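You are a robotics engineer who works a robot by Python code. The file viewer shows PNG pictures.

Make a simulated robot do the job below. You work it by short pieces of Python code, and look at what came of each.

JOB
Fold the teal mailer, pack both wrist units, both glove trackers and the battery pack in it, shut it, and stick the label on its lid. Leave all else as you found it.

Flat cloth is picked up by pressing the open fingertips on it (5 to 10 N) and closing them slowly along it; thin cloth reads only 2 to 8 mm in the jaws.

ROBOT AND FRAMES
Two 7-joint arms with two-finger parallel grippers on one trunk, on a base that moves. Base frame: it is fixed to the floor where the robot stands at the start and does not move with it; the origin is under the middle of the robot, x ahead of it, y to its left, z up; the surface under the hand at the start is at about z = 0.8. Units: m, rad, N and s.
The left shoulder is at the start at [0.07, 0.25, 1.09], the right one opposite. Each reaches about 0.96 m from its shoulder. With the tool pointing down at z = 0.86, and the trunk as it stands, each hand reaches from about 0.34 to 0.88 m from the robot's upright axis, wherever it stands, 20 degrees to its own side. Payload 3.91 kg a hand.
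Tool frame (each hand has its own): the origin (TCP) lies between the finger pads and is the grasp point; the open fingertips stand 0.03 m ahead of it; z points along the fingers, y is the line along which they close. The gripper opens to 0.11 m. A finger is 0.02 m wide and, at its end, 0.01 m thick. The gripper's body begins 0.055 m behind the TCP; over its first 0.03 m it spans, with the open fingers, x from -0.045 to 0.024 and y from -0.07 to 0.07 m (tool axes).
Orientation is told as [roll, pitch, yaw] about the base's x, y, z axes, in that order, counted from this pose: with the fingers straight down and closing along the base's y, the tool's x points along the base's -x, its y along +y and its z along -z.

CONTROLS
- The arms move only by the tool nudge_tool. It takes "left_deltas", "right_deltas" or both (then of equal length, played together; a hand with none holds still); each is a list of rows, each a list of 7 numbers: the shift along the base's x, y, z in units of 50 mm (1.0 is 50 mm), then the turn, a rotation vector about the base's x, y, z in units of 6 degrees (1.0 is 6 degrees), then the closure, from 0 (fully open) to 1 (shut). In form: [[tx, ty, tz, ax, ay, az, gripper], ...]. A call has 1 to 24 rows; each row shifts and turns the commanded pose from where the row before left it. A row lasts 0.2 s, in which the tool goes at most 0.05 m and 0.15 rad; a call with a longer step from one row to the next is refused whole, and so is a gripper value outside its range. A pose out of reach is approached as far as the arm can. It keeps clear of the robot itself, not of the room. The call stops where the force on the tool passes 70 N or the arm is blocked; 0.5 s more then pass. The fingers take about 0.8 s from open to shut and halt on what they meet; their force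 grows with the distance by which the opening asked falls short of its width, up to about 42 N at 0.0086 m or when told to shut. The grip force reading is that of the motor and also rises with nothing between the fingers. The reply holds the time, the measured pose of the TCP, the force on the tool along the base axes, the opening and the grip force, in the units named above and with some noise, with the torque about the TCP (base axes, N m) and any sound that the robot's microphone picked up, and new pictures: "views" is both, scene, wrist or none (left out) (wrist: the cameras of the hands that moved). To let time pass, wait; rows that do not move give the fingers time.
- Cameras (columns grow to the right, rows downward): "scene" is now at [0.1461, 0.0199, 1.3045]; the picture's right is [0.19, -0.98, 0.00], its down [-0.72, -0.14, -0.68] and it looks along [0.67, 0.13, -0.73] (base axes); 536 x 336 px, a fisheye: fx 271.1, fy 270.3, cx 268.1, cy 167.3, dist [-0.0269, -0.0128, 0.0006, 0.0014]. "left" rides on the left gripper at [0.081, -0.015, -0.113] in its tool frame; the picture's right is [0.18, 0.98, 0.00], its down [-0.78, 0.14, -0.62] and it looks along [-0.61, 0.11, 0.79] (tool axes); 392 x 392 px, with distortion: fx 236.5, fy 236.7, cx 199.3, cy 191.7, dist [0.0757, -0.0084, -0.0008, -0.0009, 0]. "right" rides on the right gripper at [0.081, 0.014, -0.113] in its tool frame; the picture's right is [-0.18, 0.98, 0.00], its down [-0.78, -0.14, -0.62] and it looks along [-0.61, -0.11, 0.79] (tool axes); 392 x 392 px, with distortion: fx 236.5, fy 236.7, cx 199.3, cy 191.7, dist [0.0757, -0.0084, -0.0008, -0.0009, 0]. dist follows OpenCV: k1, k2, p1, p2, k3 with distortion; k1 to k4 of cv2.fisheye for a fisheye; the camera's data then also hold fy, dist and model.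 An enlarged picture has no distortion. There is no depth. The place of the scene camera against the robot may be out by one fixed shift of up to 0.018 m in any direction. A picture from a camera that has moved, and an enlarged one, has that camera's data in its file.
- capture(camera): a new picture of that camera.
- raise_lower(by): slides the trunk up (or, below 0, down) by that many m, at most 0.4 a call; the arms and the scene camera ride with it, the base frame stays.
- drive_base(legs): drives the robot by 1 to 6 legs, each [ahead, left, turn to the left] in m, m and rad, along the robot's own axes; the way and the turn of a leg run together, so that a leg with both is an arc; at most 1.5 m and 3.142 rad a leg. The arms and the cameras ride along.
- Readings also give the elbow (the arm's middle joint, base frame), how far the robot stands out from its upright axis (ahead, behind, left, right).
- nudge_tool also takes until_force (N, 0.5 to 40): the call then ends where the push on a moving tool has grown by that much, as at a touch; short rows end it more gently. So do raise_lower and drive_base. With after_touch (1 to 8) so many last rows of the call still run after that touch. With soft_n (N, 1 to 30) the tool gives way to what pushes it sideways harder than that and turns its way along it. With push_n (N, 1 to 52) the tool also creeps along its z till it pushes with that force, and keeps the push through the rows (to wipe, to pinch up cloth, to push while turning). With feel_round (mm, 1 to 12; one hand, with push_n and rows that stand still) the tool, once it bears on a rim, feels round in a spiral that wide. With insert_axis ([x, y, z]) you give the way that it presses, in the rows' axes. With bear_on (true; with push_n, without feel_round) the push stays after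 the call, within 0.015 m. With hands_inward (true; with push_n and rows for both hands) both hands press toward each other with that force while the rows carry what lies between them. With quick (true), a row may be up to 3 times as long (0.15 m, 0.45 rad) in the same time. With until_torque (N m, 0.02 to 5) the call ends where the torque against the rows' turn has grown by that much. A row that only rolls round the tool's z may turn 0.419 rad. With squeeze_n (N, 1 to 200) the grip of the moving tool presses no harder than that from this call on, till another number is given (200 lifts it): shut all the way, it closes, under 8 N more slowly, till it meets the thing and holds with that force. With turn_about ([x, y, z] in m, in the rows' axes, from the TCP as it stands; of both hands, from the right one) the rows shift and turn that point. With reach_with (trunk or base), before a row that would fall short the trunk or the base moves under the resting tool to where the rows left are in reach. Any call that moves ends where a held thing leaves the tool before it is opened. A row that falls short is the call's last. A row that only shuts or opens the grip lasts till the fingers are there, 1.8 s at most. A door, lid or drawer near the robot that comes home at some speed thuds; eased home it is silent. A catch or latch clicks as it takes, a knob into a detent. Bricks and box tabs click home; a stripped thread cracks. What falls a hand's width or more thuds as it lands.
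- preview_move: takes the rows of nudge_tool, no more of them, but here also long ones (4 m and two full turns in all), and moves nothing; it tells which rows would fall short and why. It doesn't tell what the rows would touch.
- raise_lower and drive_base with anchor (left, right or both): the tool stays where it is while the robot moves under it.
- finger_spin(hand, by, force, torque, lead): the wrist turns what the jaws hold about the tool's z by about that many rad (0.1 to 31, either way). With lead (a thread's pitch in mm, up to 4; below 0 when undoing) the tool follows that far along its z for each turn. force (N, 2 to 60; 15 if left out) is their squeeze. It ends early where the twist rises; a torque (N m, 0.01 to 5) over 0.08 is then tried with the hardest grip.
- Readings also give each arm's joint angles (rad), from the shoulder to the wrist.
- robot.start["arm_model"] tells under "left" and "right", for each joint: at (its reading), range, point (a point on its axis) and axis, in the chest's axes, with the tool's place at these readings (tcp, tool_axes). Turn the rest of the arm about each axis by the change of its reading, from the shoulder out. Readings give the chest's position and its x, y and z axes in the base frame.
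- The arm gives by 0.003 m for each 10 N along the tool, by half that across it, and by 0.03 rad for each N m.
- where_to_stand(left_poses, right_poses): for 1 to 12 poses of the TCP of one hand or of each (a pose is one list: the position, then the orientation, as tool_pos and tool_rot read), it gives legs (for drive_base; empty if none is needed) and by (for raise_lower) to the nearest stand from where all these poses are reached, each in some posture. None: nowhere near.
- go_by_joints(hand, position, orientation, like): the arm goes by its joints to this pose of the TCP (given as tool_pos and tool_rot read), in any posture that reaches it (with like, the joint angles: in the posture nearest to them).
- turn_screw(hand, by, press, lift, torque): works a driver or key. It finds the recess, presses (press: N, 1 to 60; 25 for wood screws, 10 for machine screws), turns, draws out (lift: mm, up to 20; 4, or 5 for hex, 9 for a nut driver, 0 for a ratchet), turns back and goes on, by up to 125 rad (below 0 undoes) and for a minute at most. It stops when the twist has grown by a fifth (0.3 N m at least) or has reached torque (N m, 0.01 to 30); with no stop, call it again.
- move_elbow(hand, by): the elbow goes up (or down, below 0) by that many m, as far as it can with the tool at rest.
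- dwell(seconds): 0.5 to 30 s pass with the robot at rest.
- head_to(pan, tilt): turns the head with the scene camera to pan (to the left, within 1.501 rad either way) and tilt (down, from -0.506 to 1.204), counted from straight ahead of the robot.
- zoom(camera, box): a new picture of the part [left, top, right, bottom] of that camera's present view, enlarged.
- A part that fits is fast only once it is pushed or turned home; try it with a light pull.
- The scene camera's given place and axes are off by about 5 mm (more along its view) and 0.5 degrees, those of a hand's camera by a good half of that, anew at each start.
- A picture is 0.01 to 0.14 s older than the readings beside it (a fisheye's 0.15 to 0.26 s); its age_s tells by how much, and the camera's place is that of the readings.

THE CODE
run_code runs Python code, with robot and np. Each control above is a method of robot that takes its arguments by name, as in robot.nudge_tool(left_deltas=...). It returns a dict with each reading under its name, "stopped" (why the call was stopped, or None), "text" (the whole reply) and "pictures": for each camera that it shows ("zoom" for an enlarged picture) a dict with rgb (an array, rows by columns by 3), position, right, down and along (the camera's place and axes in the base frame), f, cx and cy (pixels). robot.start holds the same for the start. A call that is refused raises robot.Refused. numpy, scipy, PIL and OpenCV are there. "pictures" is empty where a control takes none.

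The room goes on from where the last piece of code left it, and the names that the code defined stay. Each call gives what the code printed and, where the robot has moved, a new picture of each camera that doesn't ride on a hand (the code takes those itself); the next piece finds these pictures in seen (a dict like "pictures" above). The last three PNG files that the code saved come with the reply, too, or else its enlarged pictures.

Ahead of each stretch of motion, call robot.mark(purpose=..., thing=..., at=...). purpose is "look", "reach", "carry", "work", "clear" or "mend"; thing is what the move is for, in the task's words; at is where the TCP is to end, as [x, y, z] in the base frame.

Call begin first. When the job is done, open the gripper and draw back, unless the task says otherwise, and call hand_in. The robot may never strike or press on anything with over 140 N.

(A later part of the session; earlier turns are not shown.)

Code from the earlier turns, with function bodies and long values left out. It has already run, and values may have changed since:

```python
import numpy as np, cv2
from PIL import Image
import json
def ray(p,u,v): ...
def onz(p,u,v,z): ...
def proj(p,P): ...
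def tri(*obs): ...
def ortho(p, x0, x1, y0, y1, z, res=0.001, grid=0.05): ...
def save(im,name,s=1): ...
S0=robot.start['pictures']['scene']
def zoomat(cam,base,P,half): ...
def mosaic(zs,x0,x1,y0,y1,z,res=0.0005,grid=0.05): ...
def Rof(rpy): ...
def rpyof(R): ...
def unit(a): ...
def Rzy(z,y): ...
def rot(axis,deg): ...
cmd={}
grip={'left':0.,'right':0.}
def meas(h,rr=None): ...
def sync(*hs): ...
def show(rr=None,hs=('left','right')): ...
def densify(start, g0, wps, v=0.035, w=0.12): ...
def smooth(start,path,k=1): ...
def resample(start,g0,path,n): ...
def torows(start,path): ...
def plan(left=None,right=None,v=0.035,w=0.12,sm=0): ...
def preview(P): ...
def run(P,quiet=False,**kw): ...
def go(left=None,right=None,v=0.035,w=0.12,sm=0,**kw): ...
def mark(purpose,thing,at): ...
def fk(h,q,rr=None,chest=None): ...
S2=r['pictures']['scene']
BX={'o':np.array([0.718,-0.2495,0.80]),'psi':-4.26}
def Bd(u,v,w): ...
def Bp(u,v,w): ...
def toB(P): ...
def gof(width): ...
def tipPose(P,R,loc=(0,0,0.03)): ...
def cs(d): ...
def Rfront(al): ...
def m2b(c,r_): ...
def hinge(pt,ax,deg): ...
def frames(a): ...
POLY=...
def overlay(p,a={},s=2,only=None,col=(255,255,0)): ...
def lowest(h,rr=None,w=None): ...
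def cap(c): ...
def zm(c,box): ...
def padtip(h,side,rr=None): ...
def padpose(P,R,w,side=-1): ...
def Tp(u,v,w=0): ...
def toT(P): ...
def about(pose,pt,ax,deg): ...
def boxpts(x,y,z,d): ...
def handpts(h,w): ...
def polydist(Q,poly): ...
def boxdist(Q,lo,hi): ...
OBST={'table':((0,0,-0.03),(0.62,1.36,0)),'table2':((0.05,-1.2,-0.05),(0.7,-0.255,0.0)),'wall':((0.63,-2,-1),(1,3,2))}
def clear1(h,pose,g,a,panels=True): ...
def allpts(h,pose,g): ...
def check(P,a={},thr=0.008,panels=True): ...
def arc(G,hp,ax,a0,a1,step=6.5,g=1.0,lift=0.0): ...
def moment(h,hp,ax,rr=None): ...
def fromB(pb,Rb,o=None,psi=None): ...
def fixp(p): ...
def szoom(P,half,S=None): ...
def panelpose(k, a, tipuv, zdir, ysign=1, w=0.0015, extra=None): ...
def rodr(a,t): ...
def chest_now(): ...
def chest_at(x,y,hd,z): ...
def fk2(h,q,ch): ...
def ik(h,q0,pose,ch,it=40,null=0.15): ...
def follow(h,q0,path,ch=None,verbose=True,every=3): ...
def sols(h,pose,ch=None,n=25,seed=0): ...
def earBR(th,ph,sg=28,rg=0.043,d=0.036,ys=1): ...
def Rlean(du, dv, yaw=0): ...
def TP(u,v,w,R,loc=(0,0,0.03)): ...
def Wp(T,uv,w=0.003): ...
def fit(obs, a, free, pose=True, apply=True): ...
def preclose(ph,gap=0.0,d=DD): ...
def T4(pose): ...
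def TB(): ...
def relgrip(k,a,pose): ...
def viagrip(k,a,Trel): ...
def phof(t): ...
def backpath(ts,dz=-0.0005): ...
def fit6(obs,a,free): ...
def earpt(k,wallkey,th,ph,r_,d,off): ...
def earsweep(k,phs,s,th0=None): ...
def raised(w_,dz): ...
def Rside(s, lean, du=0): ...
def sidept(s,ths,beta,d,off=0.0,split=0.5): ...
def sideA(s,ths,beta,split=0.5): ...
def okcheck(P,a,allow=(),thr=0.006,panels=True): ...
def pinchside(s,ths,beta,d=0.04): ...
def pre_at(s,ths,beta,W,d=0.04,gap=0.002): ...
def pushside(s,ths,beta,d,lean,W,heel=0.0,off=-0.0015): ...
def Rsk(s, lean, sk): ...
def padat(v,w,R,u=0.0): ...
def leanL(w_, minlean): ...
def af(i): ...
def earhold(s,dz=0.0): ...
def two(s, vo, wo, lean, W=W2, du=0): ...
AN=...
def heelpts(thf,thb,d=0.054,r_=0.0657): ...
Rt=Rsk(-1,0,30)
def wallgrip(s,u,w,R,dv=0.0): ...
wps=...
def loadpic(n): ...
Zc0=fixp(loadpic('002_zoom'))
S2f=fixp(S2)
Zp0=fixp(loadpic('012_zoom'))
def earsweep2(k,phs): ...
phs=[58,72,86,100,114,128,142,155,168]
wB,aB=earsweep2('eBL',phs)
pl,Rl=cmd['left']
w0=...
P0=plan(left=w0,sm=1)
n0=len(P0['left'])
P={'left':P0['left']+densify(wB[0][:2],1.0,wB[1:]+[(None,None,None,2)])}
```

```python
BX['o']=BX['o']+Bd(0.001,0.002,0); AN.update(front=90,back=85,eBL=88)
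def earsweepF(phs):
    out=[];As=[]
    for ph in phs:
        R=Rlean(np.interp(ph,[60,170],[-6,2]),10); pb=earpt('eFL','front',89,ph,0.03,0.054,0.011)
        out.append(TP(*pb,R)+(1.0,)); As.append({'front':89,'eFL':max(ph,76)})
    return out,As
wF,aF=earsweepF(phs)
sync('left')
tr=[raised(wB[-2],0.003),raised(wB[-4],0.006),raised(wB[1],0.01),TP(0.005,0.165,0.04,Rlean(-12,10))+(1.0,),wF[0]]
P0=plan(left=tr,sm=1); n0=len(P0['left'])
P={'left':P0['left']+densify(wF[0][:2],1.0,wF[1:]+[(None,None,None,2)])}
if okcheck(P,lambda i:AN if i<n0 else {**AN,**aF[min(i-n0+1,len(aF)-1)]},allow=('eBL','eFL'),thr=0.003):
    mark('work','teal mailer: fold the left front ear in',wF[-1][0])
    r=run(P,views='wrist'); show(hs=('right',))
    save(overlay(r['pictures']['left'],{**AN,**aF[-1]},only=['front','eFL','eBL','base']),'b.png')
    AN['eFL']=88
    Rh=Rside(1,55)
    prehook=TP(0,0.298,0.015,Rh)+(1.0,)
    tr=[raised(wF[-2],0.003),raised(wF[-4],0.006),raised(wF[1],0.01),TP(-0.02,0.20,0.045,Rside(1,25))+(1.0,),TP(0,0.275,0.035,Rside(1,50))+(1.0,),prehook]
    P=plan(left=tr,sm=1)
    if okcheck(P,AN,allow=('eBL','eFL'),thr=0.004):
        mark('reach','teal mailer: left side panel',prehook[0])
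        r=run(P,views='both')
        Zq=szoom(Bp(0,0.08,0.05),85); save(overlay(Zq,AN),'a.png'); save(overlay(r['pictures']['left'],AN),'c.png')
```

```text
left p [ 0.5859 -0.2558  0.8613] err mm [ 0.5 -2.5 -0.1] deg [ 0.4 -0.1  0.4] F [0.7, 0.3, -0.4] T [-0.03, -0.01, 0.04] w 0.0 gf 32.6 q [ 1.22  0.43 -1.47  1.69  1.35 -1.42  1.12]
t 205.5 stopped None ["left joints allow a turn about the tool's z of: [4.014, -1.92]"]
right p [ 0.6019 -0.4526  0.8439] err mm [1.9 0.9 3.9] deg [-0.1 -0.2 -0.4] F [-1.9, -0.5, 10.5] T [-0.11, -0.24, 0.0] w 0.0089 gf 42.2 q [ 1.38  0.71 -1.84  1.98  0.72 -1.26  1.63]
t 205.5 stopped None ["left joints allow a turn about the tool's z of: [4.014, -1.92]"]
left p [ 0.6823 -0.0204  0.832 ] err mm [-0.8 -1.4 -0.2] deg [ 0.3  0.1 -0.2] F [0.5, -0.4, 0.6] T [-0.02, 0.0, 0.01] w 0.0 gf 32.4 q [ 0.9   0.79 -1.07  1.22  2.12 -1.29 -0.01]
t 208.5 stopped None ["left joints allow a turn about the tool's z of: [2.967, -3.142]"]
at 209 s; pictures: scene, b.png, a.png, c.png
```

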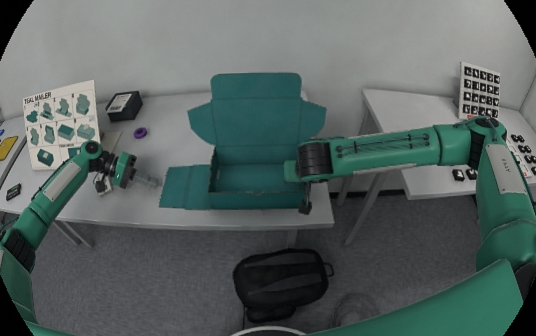

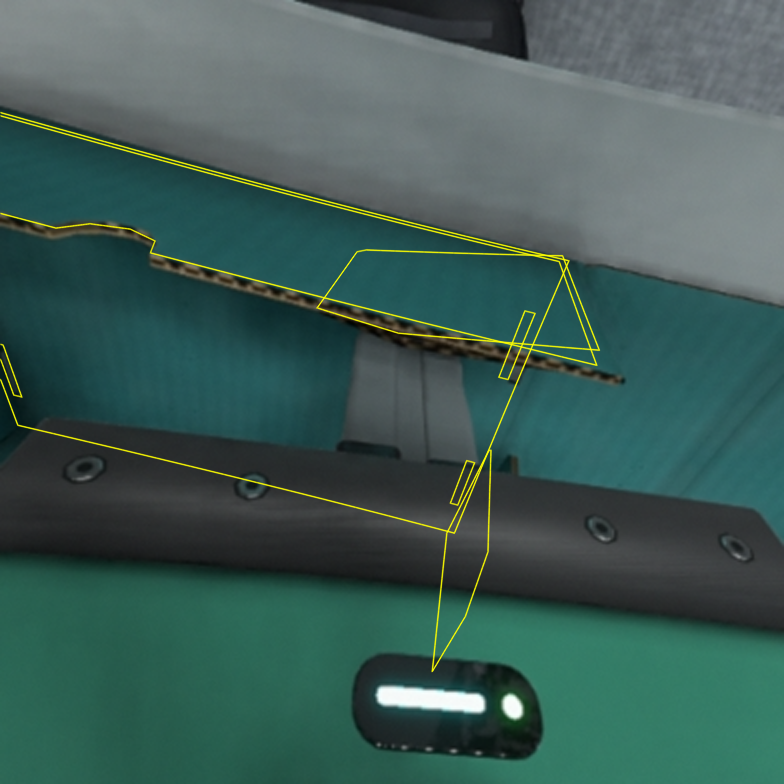

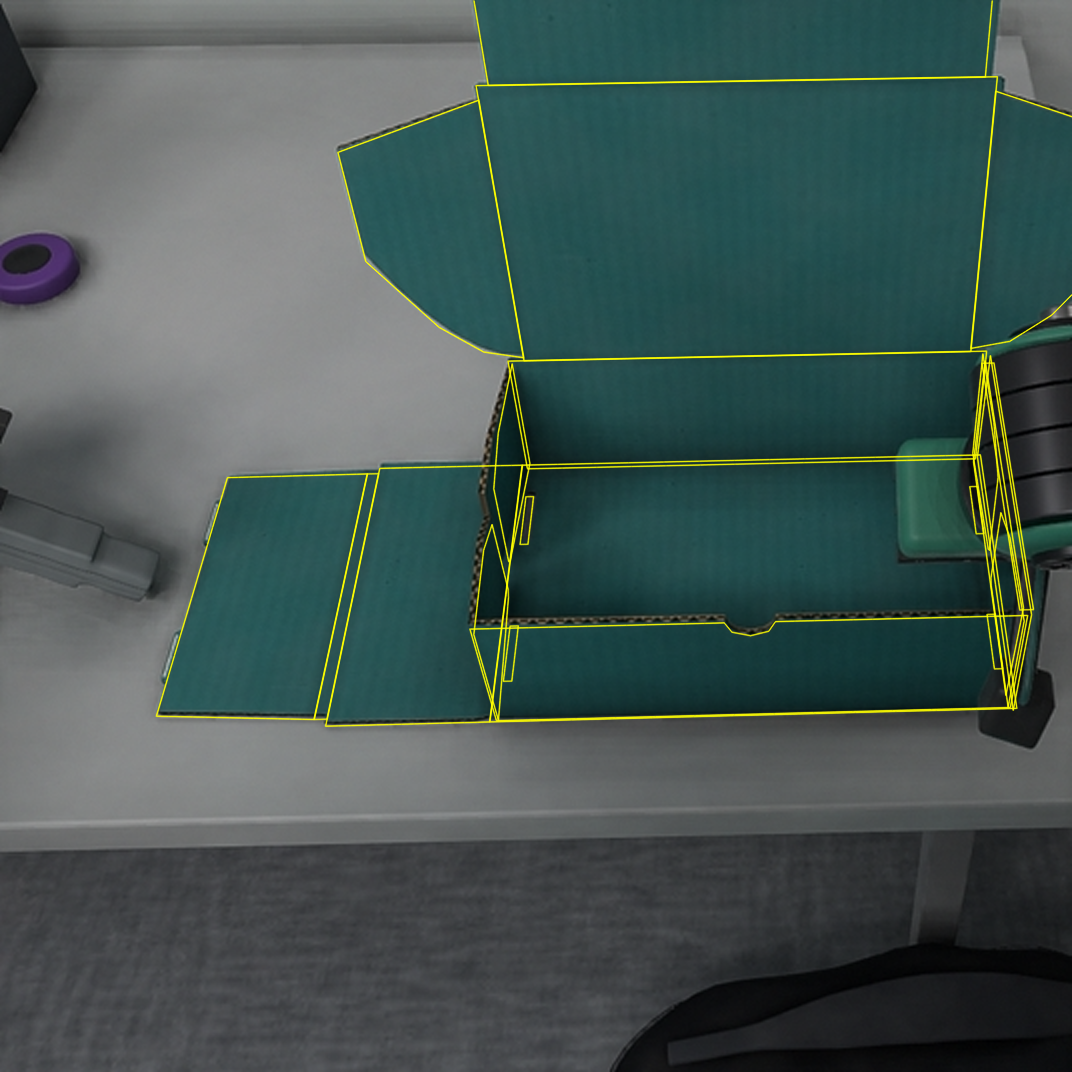

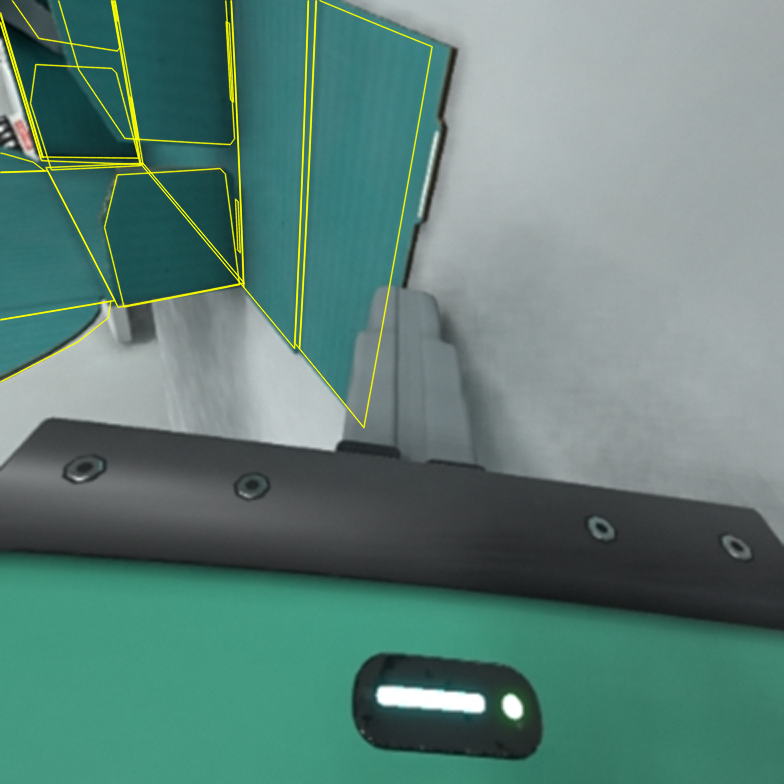

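```python
import inspect
print(BX, AN)
for h in ('left','right'):
    print(h, np.round(cmd[h][0],4), np.round(rpyof(cmd[h][1]),3), grip[h])
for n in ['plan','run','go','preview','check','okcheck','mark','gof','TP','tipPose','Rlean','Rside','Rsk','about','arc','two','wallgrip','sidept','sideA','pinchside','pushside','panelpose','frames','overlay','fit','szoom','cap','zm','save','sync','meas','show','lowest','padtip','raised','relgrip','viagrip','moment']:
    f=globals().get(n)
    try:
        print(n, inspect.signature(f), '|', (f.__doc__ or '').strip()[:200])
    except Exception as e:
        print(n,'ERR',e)
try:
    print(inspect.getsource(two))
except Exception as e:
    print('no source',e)
p=cap('scene'); save(p['rgb'],'scene.png',2)
```

```text
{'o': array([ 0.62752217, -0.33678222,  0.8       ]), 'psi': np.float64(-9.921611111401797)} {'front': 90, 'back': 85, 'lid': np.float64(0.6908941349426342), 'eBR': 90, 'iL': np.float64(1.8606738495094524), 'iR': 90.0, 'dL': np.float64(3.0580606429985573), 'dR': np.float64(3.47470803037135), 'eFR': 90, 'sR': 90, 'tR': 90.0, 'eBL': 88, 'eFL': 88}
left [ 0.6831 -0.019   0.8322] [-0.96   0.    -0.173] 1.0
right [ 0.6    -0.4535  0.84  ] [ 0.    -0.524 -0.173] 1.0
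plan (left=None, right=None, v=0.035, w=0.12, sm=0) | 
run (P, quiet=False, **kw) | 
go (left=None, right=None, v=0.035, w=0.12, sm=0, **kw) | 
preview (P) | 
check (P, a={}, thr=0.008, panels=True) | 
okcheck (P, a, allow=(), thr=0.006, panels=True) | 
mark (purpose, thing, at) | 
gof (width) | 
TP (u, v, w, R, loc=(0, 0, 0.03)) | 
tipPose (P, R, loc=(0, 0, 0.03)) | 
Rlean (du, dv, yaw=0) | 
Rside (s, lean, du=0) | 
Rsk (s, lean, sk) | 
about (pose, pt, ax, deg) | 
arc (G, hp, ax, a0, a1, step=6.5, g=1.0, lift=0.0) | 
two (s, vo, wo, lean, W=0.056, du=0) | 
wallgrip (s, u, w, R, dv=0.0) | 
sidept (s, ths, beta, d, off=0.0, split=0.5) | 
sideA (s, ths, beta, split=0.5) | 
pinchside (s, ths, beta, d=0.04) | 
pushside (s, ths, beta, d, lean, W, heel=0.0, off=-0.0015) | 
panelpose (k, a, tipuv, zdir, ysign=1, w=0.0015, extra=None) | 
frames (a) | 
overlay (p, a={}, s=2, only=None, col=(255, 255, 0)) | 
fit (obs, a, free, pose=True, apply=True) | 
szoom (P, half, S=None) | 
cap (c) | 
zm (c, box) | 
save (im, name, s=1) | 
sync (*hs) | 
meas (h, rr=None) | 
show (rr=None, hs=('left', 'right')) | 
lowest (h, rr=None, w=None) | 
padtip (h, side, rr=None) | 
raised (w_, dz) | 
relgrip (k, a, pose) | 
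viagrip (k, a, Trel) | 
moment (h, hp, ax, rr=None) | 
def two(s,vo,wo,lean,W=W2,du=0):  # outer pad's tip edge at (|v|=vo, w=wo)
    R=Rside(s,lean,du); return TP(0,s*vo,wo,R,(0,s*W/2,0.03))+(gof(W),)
at 209 s; pictures: scene.png
```

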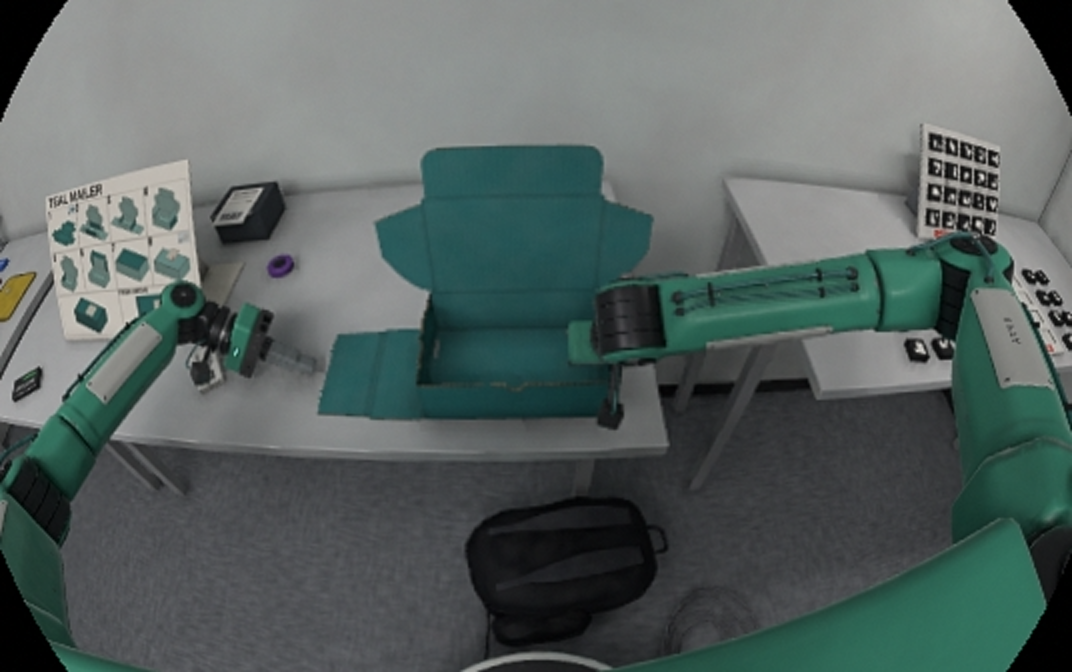

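```python
print(OBST)
print({k:np.round(np.array(v),4).tolist() for k,v in POLY.items()})
```

```text
{'table': ((0, 0, -0.03), (0.62, 1.36, 0)), 'table2': ((0.04, -1.2, -0.05), (0.7, -0.243, 0.003)), 'wall': ((0.63, -2, -1), (1, 3, 2)), 'card1': ((0.203, 0.71, 0), (0.4, 1.155, 0.09)), 'card2': ((0.25, 0.71, 0.09), (0.37, 1.155, 0.18)), 'card3': ((0.295, 0.71, 0.18), (0.355, 1.155, 0.275)), 'printer': ((0.455, 0.685, 0), (0.562, 0.83, 0.085)), 'unitL': ((0.095, 0.655, 0), (0.195, 0.735, 0.025)), 'trkP': ((0.335, 0.595, 0), (0.392, 0.652, 0.02))}
{'base': [[-0.0798, -0.1227], [-0.0798, 0.1227], [0.0798, 0.1227], [0.0798, -0.1227]], 'front': [[-0.0798, -0.12], [-0.0798, 0.12], [-0.153, 0.12], [-0.153, 0.011], [-0.146, 0.008], [-0.143, 0.0], [-0.146, -0.008], [-0.153, -0.011], [-0.153, -0.12]], 'back': [[0.0798, -0.12], [0.0798, 0.12], [0.154, 0.12], [0.154, -0.12]], 'lid': [[0.154, -0.112], [0.154, 0.112], [0.3075, 0.112], [0.3075, -0.112]], 'tuck': [[0.3075, -0.1068], [0.3075, 0.1068], [0.356, 0.1068], [0.37, 0.101], [0.376, 0.086], [0.376, -0.086], [0.37, -0.101], [0.356, -0.1068]], 'dL': [[0.156, 0.112], [0.161, 0.131], [0.178, 0.15], [0.219, 0.1768], [0.278, 0.1768], [0.3005, 0.112]], 'eFL': [[-0.0825, 0.12], [-0.0825, 0.191], [-0.085, 0.194], [-0.1355, 0.194], [-0.148, 0.1685], [-0.151, 0.12]], 'eBL': [[0.0825, 0.12], [0.0825, 0.191], [0.085, 0.194], [0.1355, 0.194], [0.148, 0.1685], [0.151, 0.12]], 'sL': [[-0.0798, 0.1227], [-0.0798, 0.1984], [0.0798, 0.1984], [0.0798, 0.1227]], 'tL': [[-0.076, 0.1984], [-0.076, 0.2044], [0.076, 0.2044], [0.076, 0.1984]], 'iL': [[-0.076, 0.2044], [-0.0735, 0.277], [0.0735, 0.277], [0.076, 0.2044]], 'dR': [[0.156, -0.112], [0.161, -0.131], [0.178, -0.15], [0.219, -0.1768], [0.278, -0.1768], [0.3005, -0.112]], 'eFR': [[-0.0825, -0.12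], [-0.0825, -0.191], [-0.085, -0.194], [-0.1355, -0.194], [-0.148, -0.1685], [-0.151, -0.12]], 'eBR': [[0.0825, -0.12], [0.0825, -0.191], [0.085, -0.194], [0.1355, -0.194], [0.148, -0.1685], [0.151, -0.12]], 'sR': [[-0.0798, -0.1227], [-0.0798, -0.1984], [0.0798, -0.1984], [0.0798, -0.1227]], 'tR': [[-0.076, -0.1984], [-0.076, -0.2044], [0.076, -0.2044], [0.076, -0.1984]], 'iR': [[-0.076, -0.2044], [-0.0735, -0.277], [0.0735, -0.277], [0.076, -0.2044]]}
at 209 s; pictures: none, as the robot has not moved
```

```python
show()
```

```text
left p [ 0.6823 -0.0204  0.832 ] err mm [-0.8 -1.4 -0.2] deg [ 0.3  0.1 -0.2] F [0.5, -0.4, 0.6] T [-0.02, 0.0, 0.01] w 0.0 gf 32.4 q [ 0.9   0.79 -1.07  1.22  2.12 -1.29 -0.01]
right p [ 0.6019 -0.4525  0.8439] err mm [1.9 1.  3.9] deg [-0.2 -0.3 -0.4] F [-0.2, -3.2, 11.0] T [-0.13, -0.33, -0.1] w 0.0089 gf 41.7 q [ 1.38  0.71 -1.84  1.98  0.71 -1.26  1.63]
t 208.5 stopped None ["left joints allow a turn about the tool's z of: [2.967, -3.142]"]
at 209 s; pictures: none, as the robot has not moved
```

```python
HOLD0=(cmd['right'][0].copy(),cmd['right'][1].copy())
piv=Bp(0,-0.1242,0); axu=Bd(1,0,0)
wp=[about(HOLD0,piv,axu,a_)+(1.0,) for a_ in (2.5,5.5,7.5)]
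P=plan(right=wp)
print(len(P['right']))
if okcheck(P,AN,allow=tuple(POLY),panels=False):
    mark('work','teal mailer (tip it to raise the left side panel)',wp[-1][0])
    rr=run(P)
    Z=szoom(Bp(0,0.2,0.03),70); save(Z['rgb'],'z.png',1)
    L=cap('left'); save(L['rgb'],'l.png',2)
```

```text
3
right p [ 0.6015 -0.4574  0.8432] err mm [2.4 1.3 3. ] deg [-0.3 -0.2 -0.4] F [0.1, -0.9, 8.0] T [-0.09, 0.03, 0.03] w 0.0089 gf 42.1 q [ 1.34  0.78 -1.8   2.    0.69 -1.13  1.64]
t 209.5 stopped None ["right joints allow a turn about the tool's z of: [2.793, -5.236]"]
at 209 s; pictures: scene, z.png, l.png
```

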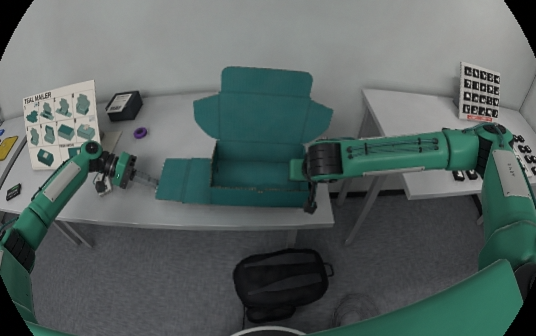

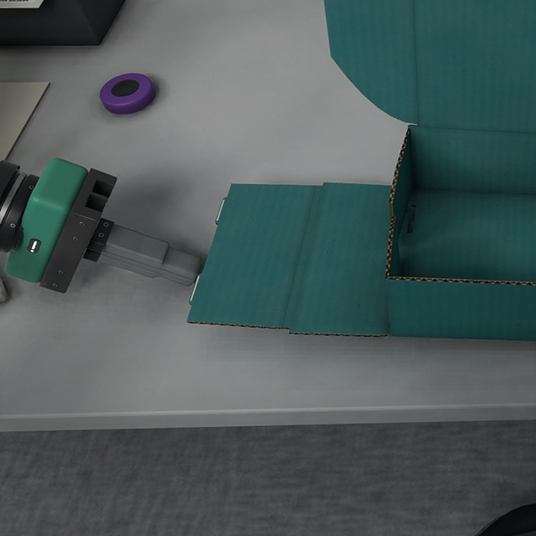

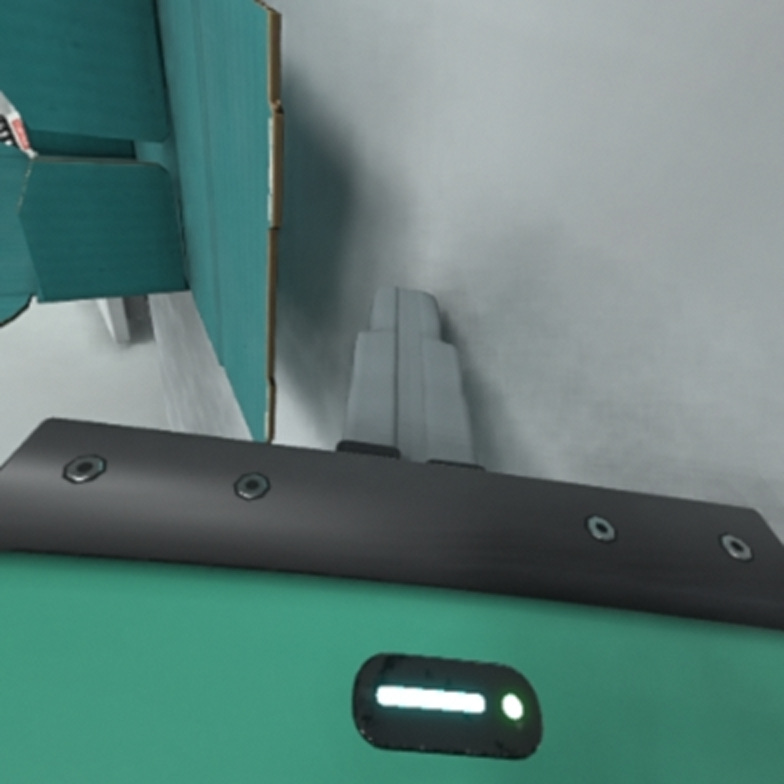

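```python
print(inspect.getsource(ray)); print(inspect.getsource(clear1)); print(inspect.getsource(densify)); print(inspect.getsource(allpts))
def onplane(p,px,P0,n):
    d=ray(p,px); d=np.array(d).reshape(-1)[-3:]; t=((np.array(P0)-p['position'])@n)/(d@n); return p['position']+t*d
for px,u in (((231,184),0.0735),((188,322),-0.0735)):
    print(np.round(toB(onplane(Z,px,Bp(u,0,0),Bd(1,0,0))),4))
for px,u in (((270/2,10/2),0.0735),((268/2,440/2),-0.0735)):
    print(np.round(toB(onplane(L,px,Bp(u,0,0),Bd(1,0,0))),4))
```

```text
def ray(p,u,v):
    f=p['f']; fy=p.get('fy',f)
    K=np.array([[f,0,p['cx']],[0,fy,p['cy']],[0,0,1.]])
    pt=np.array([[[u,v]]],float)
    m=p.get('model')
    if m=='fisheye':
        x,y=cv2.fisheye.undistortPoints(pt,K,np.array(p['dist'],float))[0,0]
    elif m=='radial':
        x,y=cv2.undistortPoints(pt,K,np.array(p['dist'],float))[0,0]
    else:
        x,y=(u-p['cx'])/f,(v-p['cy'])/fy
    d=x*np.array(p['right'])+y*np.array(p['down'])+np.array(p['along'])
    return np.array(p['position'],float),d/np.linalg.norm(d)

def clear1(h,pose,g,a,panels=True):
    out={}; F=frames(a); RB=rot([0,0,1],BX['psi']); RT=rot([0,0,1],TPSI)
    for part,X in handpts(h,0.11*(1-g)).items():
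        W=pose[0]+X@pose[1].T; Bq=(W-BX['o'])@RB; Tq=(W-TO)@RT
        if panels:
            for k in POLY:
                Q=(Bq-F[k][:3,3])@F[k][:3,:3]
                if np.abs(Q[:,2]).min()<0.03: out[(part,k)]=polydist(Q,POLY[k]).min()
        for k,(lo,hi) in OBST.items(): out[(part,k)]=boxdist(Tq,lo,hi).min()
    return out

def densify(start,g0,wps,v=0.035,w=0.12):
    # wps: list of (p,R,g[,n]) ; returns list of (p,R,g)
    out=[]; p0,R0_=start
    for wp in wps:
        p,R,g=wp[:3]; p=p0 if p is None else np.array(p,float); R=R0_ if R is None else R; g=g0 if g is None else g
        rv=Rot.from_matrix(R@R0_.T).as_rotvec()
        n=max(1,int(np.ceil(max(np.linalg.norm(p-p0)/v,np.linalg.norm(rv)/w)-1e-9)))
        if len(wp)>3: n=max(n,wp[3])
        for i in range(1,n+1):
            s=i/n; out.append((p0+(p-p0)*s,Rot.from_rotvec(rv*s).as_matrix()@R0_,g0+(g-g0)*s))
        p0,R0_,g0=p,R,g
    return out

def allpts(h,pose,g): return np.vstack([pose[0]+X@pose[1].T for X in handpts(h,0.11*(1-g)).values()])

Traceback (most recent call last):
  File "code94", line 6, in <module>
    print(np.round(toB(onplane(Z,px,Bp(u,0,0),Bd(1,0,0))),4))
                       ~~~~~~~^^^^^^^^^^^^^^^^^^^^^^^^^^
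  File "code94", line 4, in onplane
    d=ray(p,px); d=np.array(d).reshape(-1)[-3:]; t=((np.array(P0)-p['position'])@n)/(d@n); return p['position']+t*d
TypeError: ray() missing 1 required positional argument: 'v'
at 209 s; pictures: none, as the robot has not moved
```

```python
def onplane(p,px,P0,n):
    o,d=ray(p,*px); t=((np.array(P0)-o)@n)/(d@n); return o+t*d
for px,u in (((231,184),0.0735),((188,322),-0.0735)):
    print(np.round(toB(onplane(Z,px,Bp(u,0,0),Bd(1,0,0))),4))
for px,u in (((270/2,10/2),0.0735),((268/2,440/2),-0.0735)):
    print(np.round(toB(onplane(L,px,Bp(u,0,0),Bd(1,0,0))),4))
print(np.round(toB(tri([(Z,231,184),(L,135,5)])[0] if False else np.zeros(3)),3))
def innerpush(s,ths,beta,d,lean,W,off=-0.0015,split=0.5):
    R=Rside(s,lean); phi=ths+beta
    heel=0.009*float(np.clip((195-(phi+lean))/30,0,1))
    return TP(*sidept(s,ths,beta,d,off,split),R,(0,-s*(W/2+heel),0.03))+(gof(W),)
for a_ in [(5,10,.05,55,0),(20,18,.05,55,0),(35,22,.048,58,0),(50,20,.046,60,0.02),(65,18,.045,60,0.056),(80,18,.044,58,.056),(88,30,.043,55,.056),(90,50,.042,48,.056),(90,66,.042,43,.056)]:
    w_=innerpush(1,*a_); W=a_[-1]
    print(a_,'contact',np.round(sidept(1,*a_[:3],-0.0015)[1:],4),'outer pad',np.round(toB(w_[0]+w_[1]@[0,W/2,0.03])[1:],4),'heel',np.round(toB(w_[0]+w_[1]@[0,W/2+0.009,0.03])[1:],4),'tcp',np.round(toB(w_[0])[1:],4))
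```

```text
[0.0735 0.2738 0.0447]
[-0.0735  0.2724  0.0464]
[ 0.0735 -2.3468 -1.1175]
[-0.0735  0.3981  0.1038]
[-0.676  0.224 -0.8  ]
(5, 10, 0.05, 55, 0) contact [0.2527 0.0206] outer pad [0.2579 0.0133] heel [0.263  0.0059] tcp [0.2824 0.0305]
(20, 18, 0.05, 55, 0) contact [0.2394 0.0599] outer pad [0.2446 0.0525] heel [0.2497 0.0452] tcp [0.2691 0.0697]
(35, 22, 0.048, 58, 0) contact [0.2163 0.0887] outer pad [0.221 0.081] heel [0.2258 0.0734] tcp [0.2465 0.0969]
(50, 20, 0.046, 60, 0.02) contact [0.1915 0.1074] outer pad [0.206  0.0823] heel [0.2105 0.0745] tcp [0.227  0.1059]
(65, 18, 0.045, 60, 0.056) contact [0.1633 0.1204] outer pad [0.1958 0.0641] heel [0.2003 0.0563] tcp [0.2078 0.1033]
(80, 18, 0.044, 58, 0.056) contact [0.1313 0.1258] outer pad [0.1658 0.0707] heel [0.1705 0.0631] tcp [0.1764 0.1103]
(88, 30, 0.043, 55, 0.056) contact [0.1051 0.1217] outer pad [0.141  0.0704] heel [0.1462 0.063 ] tcp [0.1495 0.1105]
(90, 50, 0.042, 48, 0.056) contact [0.089  0.1108] outer pad [0.1278 0.0676] heel [0.1339 0.0609] tcp [0.1314 0.1085]
(90, 66, 0.042, 43, 0.056) contact [0.0817 0.1007] outer pad [0.1226 0.0625] heel [0.1292 0.0564] tcp [0.1226 0.1035]
at 209 s; pictures: none, as the robot has not moved
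```

```python
seq=[(5,10,.054,55,0),(12,14,.053,55,0),(20,18,.051,55,0),(35,22,.048,58,0),(50,20,.046,60,0.02),(65,18,.045,60,0.056),(80,18,.044,58,.056),(88,30,.043,55,.056)]
lw=[innerpush(1,*a_) for a_ in seq]
lw[0]=lw[0]+(3,)
PL=densify(cmd['left'],grip['left'],lw,0.02,0.12)
n=len(PL); print(n)
rt=[7.5,7.5,7.5,6.0,3.5,1.2,0.0]+[0.0]*(n-7)
PR=[about(HOLD0,piv,axu,a_)+(1.0,) for a_ in rt]
P={'left':PL,'right':PR}
for q in PL: print(np.round(toB(q[0]),4),round(q[2],2))
A1=dict(AN); 
check(P,A1,thr=0.006,panels=False)
preview(P)
```

```text
16
[0.     0.3105 0.032 ] 1.0
[0.     0.2984 0.0317] 1.0
[0.     0.2863 0.0315] 1.0
[-0.      0.2834  0.0412] 1.0
[-0.      0.2804  0.0509] 1.0
[0.     0.2752 0.0606] 1.0
[0.     0.2699 0.0704] 1.0
[-0.      0.2582  0.0836] 1.0
[-0.      0.2465  0.0969] 1.0
[0.     0.2367 0.1014] 0.91
[0.     0.227  0.1059] 0.82
[0.     0.2078 0.1033] 0.49
[0.     0.1921 0.1068] 0.49
[-0.      0.1764  0.1103] 0.49
[0.     0.163  0.1104] 0.49
[-0.      0.1495  0.1105] 0.49
check 16 rows
   ('left', 'body', 'table') [(1, 6), (2, 6)]
preview 16 rows: every row is in reach
at 209 s; pictures: scene
```

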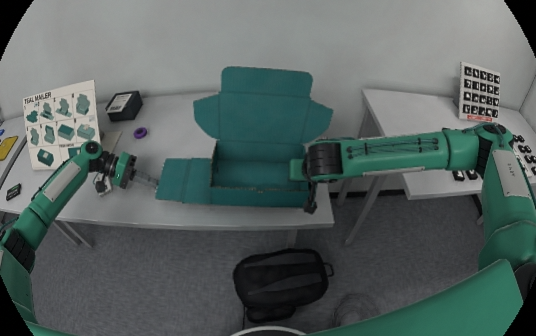

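```python
mark('work','teal mailer (fold the left side up)',PL[-1][0])
rr=run(P,views='wrist')
A1={**AN,**sideA(1,88,30)}
Z=szoom(Bp(0,0.12,0.06),55); save(overlay(Z,A1,s=1,only=('base','sL','tL','iL','front','eFL','eBL')),'z.png',1); save(Z['rgb'],'z0.png',2)
L=rr['pictures']['left']; save(L['rgb'],'l.png',2)
```

```text
left p [ 0.654  -0.1884  0.911 ] err mm [0.7 1.1 0.5] deg [0.4 0.2 0.2] F [0.8, 2.6, 0.0] T [-0.05, 0.02, 0.04] w 0.0556 gf 0.1 q [ 1.02  0.68 -1.16  1.52  1.99 -1.08  0.42]
right p [ 0.6024 -0.4529  0.8437] err mm [2.4 0.6 3.7] deg [ 0.1 -0.3 -0.5] F [0.2, -3.1, 10.7] T [0.15, 0.45, 0.1] w 0.0089 gf 41.9 q [ 1.37  0.72 -1.82  1.98  0.71 -1.26  1.62]
t 213.0 stopped None ["left joints allow a turn about the tool's z of: [3.491, -2.967]", "right joints allow a turn about the tool's z of: [2.793, -5.061]"]
at 213 s; pictures: scene, z.png, z0.png, l.png
```

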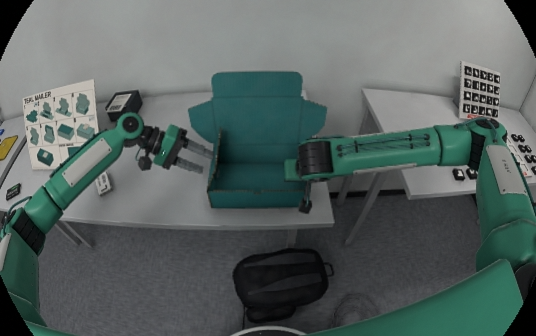

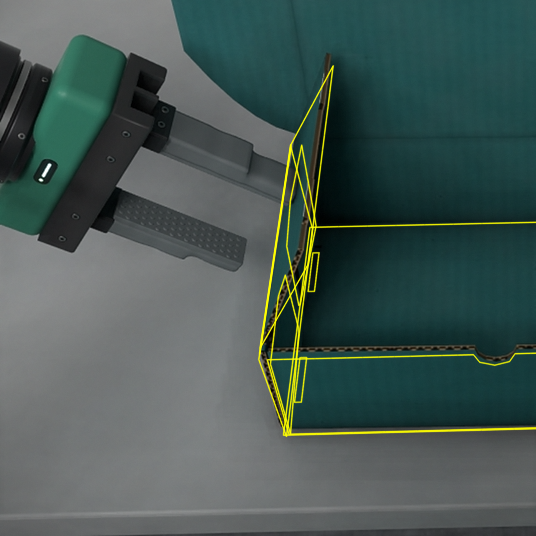

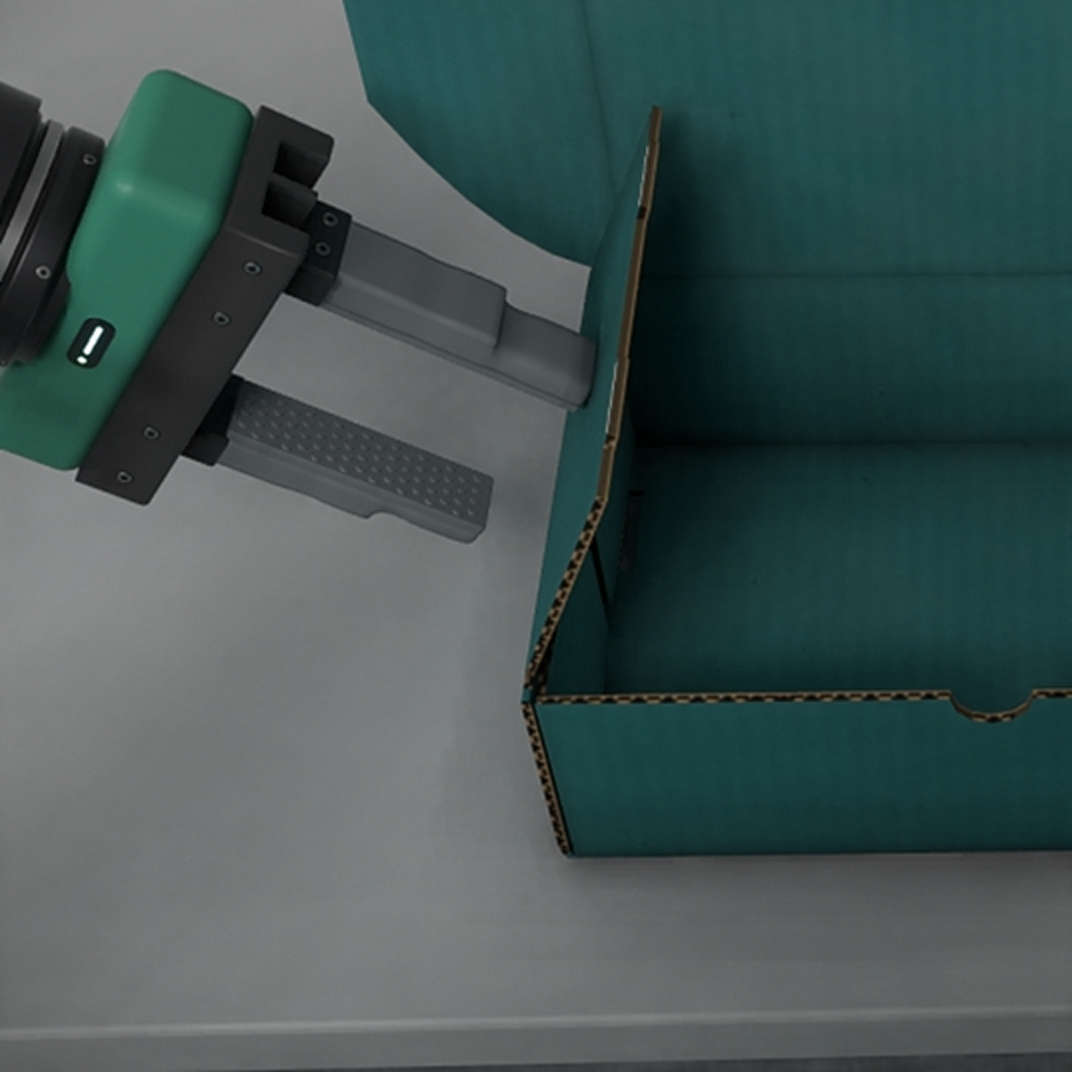

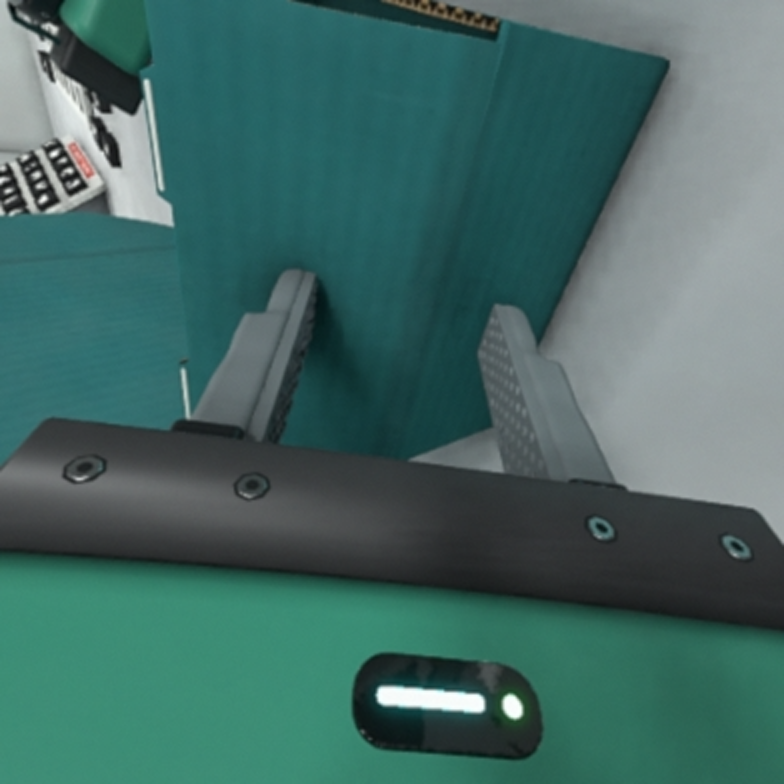

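```python
S=cap('scene')
Z1=szoom(Bp(-0.04,0.11,0.06),22,S); save(np.hstack([Z1['rgb'],overlay(Z1,A1,s=1,only=('base','sL','tL','iL','front','eFL','eBL'))]),'z1.png',1)
Z2=szoom(Bp(0.0,-0.06,0.05),50,S); save(np.hstack([Z2['rgb'],overlay(Z2,A1,s=1,only=('base','front','back','iR'))]),'z2.png',1)
Rr_=cap('right'); save(Rr_['rgb'],'r.png',2)
```

```text
at 213 s; pictures: z1.png, z2.png, r.png
```

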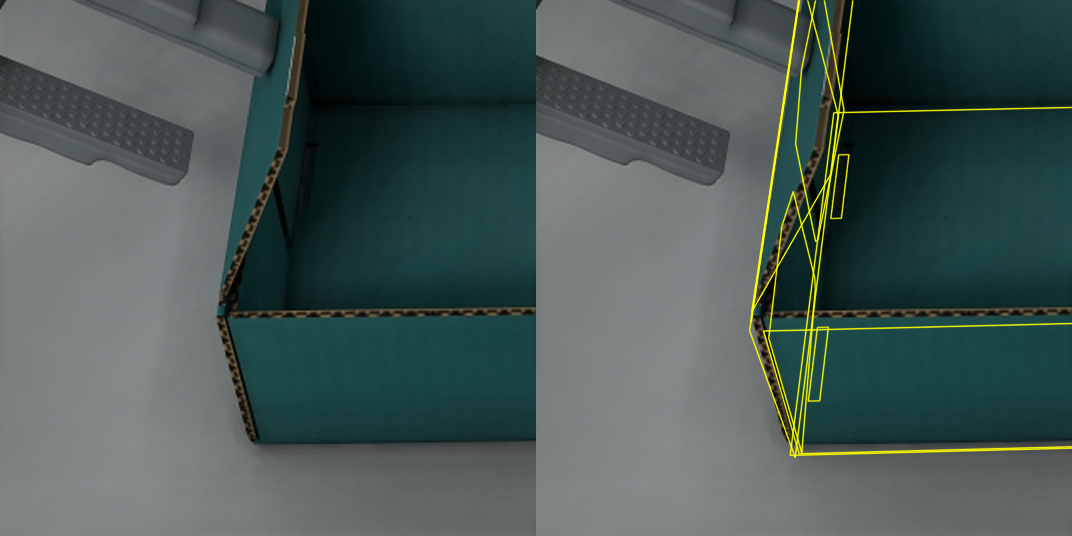

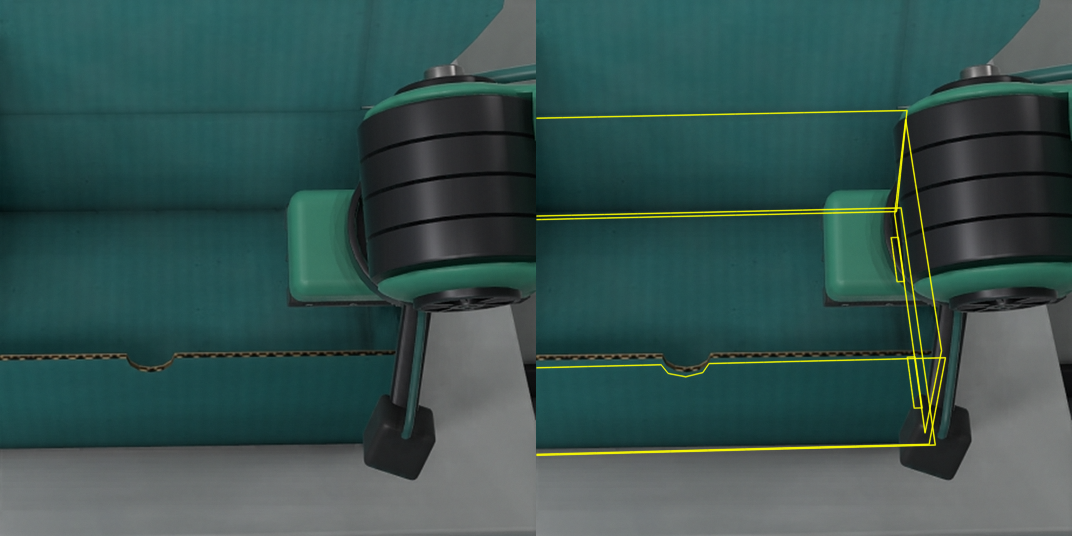

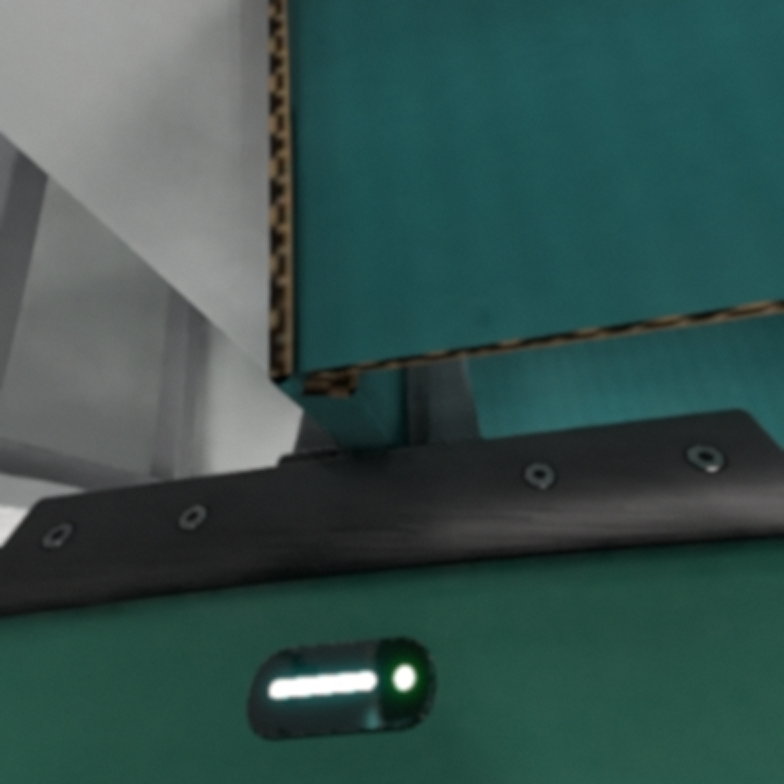

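```python
obs=[(Z1,'front',(-0.153,0.12),(230,314),1),(Z1,'front',(-0.0798,0.12,0.0),(259,443),1),(Z2,'front',(-0.153,0.011),(126,355),1),(Z2,'front',(-0.153,-0.011),(176,354),1),(Z2,'back',(0.154,-0.12),(364,107),1),(Z1,'sL',(-0.0798,0.1984),(221,318),1)]
o_old=BX['o'].copy(); ps_old=BX['psi']
b_=fit(obs,A1,['front'],apply=False)
b_=fit(obs,A1,[],apply=True)
save(np.hstack([overlay(Z1,A1,s=1,only=('base','sL','tL','iL','front','eFL','eBL')),overlay(Z2,A1,s=1,only=('base','front','back','iR'))]),'z2.png',1)
print('right tip in box',np.round(toB(meas('right')[0]+meas('right')[1]@[0,0,0.03]),4),'left inner pad',np.round(toB(padtip('left',-1)),4),'outer pad',np.round(toB(padtip('left',1)),4))
```

```text
o [ 0.6331 -0.3379  0.8   ] psi -9.88 {'front': 90.2} res [-0.1  1.8  5.1  3.9 -0.8 -1.2 -3.2 -1.4  5.5 -4.5 -5.1 -2.1]
o [ 0.6332 -0.3379  0.8   ] psi -9.86 {} res [-0.1  2.1  5.1  3.7 -0.8 -1.  -3.2 -1.2  5.4 -4.7 -5.  -2.4]
right tip in box [ 0.0045 -0.1186  0.0178] left inner pad [-0.005   0.1103  0.1163] outer pad [-0.0053  0.1425  0.071 ]
at 213 s; pictures: z2.png
```

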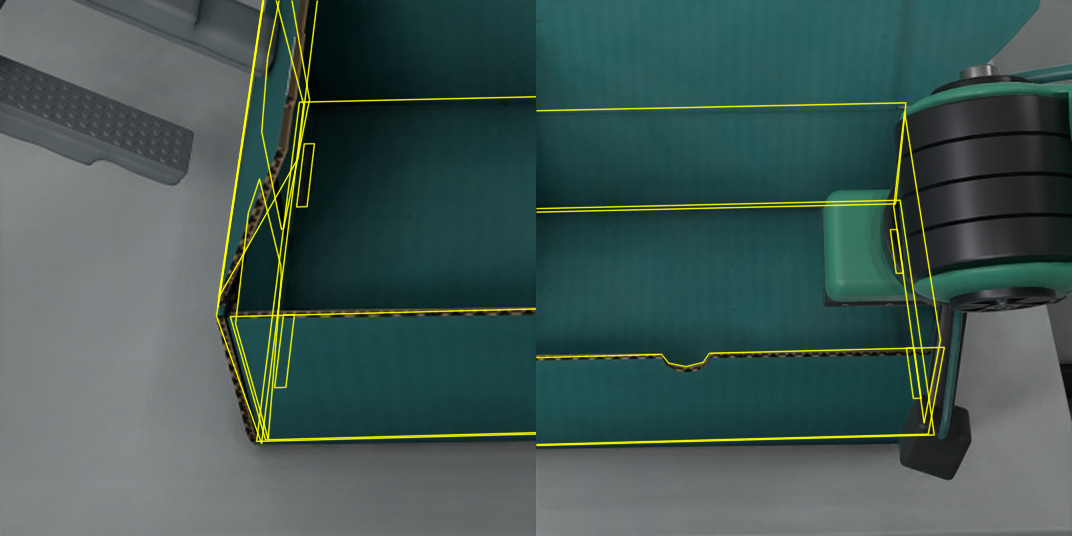

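```python
pl=Bp(0,0.12,0); BX['psi']=-10.7; BX['o']=pl-Bd(0,0.12,0)-Bd(0.001,0,0)
lw=[innerpush(1,90,48,.043,49,.056),two(1,0.1250,0.062,44),two(1,0.1240,0.057,40)]
for t_ in (0.25,0.5,0.75,1.0): lw.append(two(1,0.1240,0.057-0.012*t_,40-39*t_))
P=plan(left=lw,v=0.015,w=0.1)
for q in P['left']:
    pi_=toB(q[0]+q[1]@[0,-0.028,0.03]); print(np.round(toB(q[0]),4),'inner pad',np.round(pi_[1:],4),'d %.3f'%np.hypot(pi_[1]-0.1175,pi_[2]-0.078))
A2={**AN,**sideA(1,90,90)}
if okcheck(P,A2,allow=('sL','tL','iL','eFL','eBL',('body','iL'),('body','tL'))):
    mark('work','teal mailer (roll the left inner panel in)',lw[-1][0])
    rr=run(P,views='wrist')
    A2={**AN,**sideA(1,90,122)}
    Z=szoom(Bp(0,0.1,0.06),40); save(np.hstack([Z['rgb'],overlay(Z,A2,s=1,only=('base','sL','tL','iL','front'))]),'z.png',1)
    L=rr['pictures']['left']; save(L['rgb'],'l.png',2)
```

```text
[-0.0025  0.1408  0.1099] inner pad [0.0999 0.1135] d 0.040
[0.     0.1319 0.1093] inner pad [0.0909 0.1108] d 0.042
[0.     0.1257 0.103 ] inner pad [0.0847 0.1009] d 0.040
[-0.      0.1218  0.098 ] inner pad [0.0811 0.093 ] d 0.039
[-0.      0.1184  0.096 ] inner pad [0.0782 0.0876] d 0.040
[-0.      0.1149  0.094 ] inner pad [0.0756 0.0822] d 0.042
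[-0.      0.1116  0.0915] inner pad [0.0734 0.0764] d 0.044
[-0.      0.1083  0.0889] inner pad [0.0715 0.0706] d 0.047
[-0.      0.1052  0.0858] inner pad [0.0701 0.0645] d 0.049
[-0.      0.1021  0.0827] inner pad [0.069  0.0584] d 0.052
[0.     0.0993 0.0791] inner pad [0.0684 0.0521] d 0.056
[-0.      0.0965  0.0755] inner pad [0.068 0.046] d 0.059
left p [ 0.6503 -0.2424  0.8776] err mm [1.9 0.2 2.1] deg [ 0.7 -0.1  0.2] F [0.5, 3.5, 5.6] T [0.13, -0.01, 0.01] w 0.0561 gf 2.0 q [ 1.39  0.35 -1.62  1.49  1.41 -1.44  1.02]
t 215.9 stopped None ["left joints allow a turn about the tool's z of: [4.014, -1.92]"]
at 216 s; pictures: scene, z.png, l.png
```

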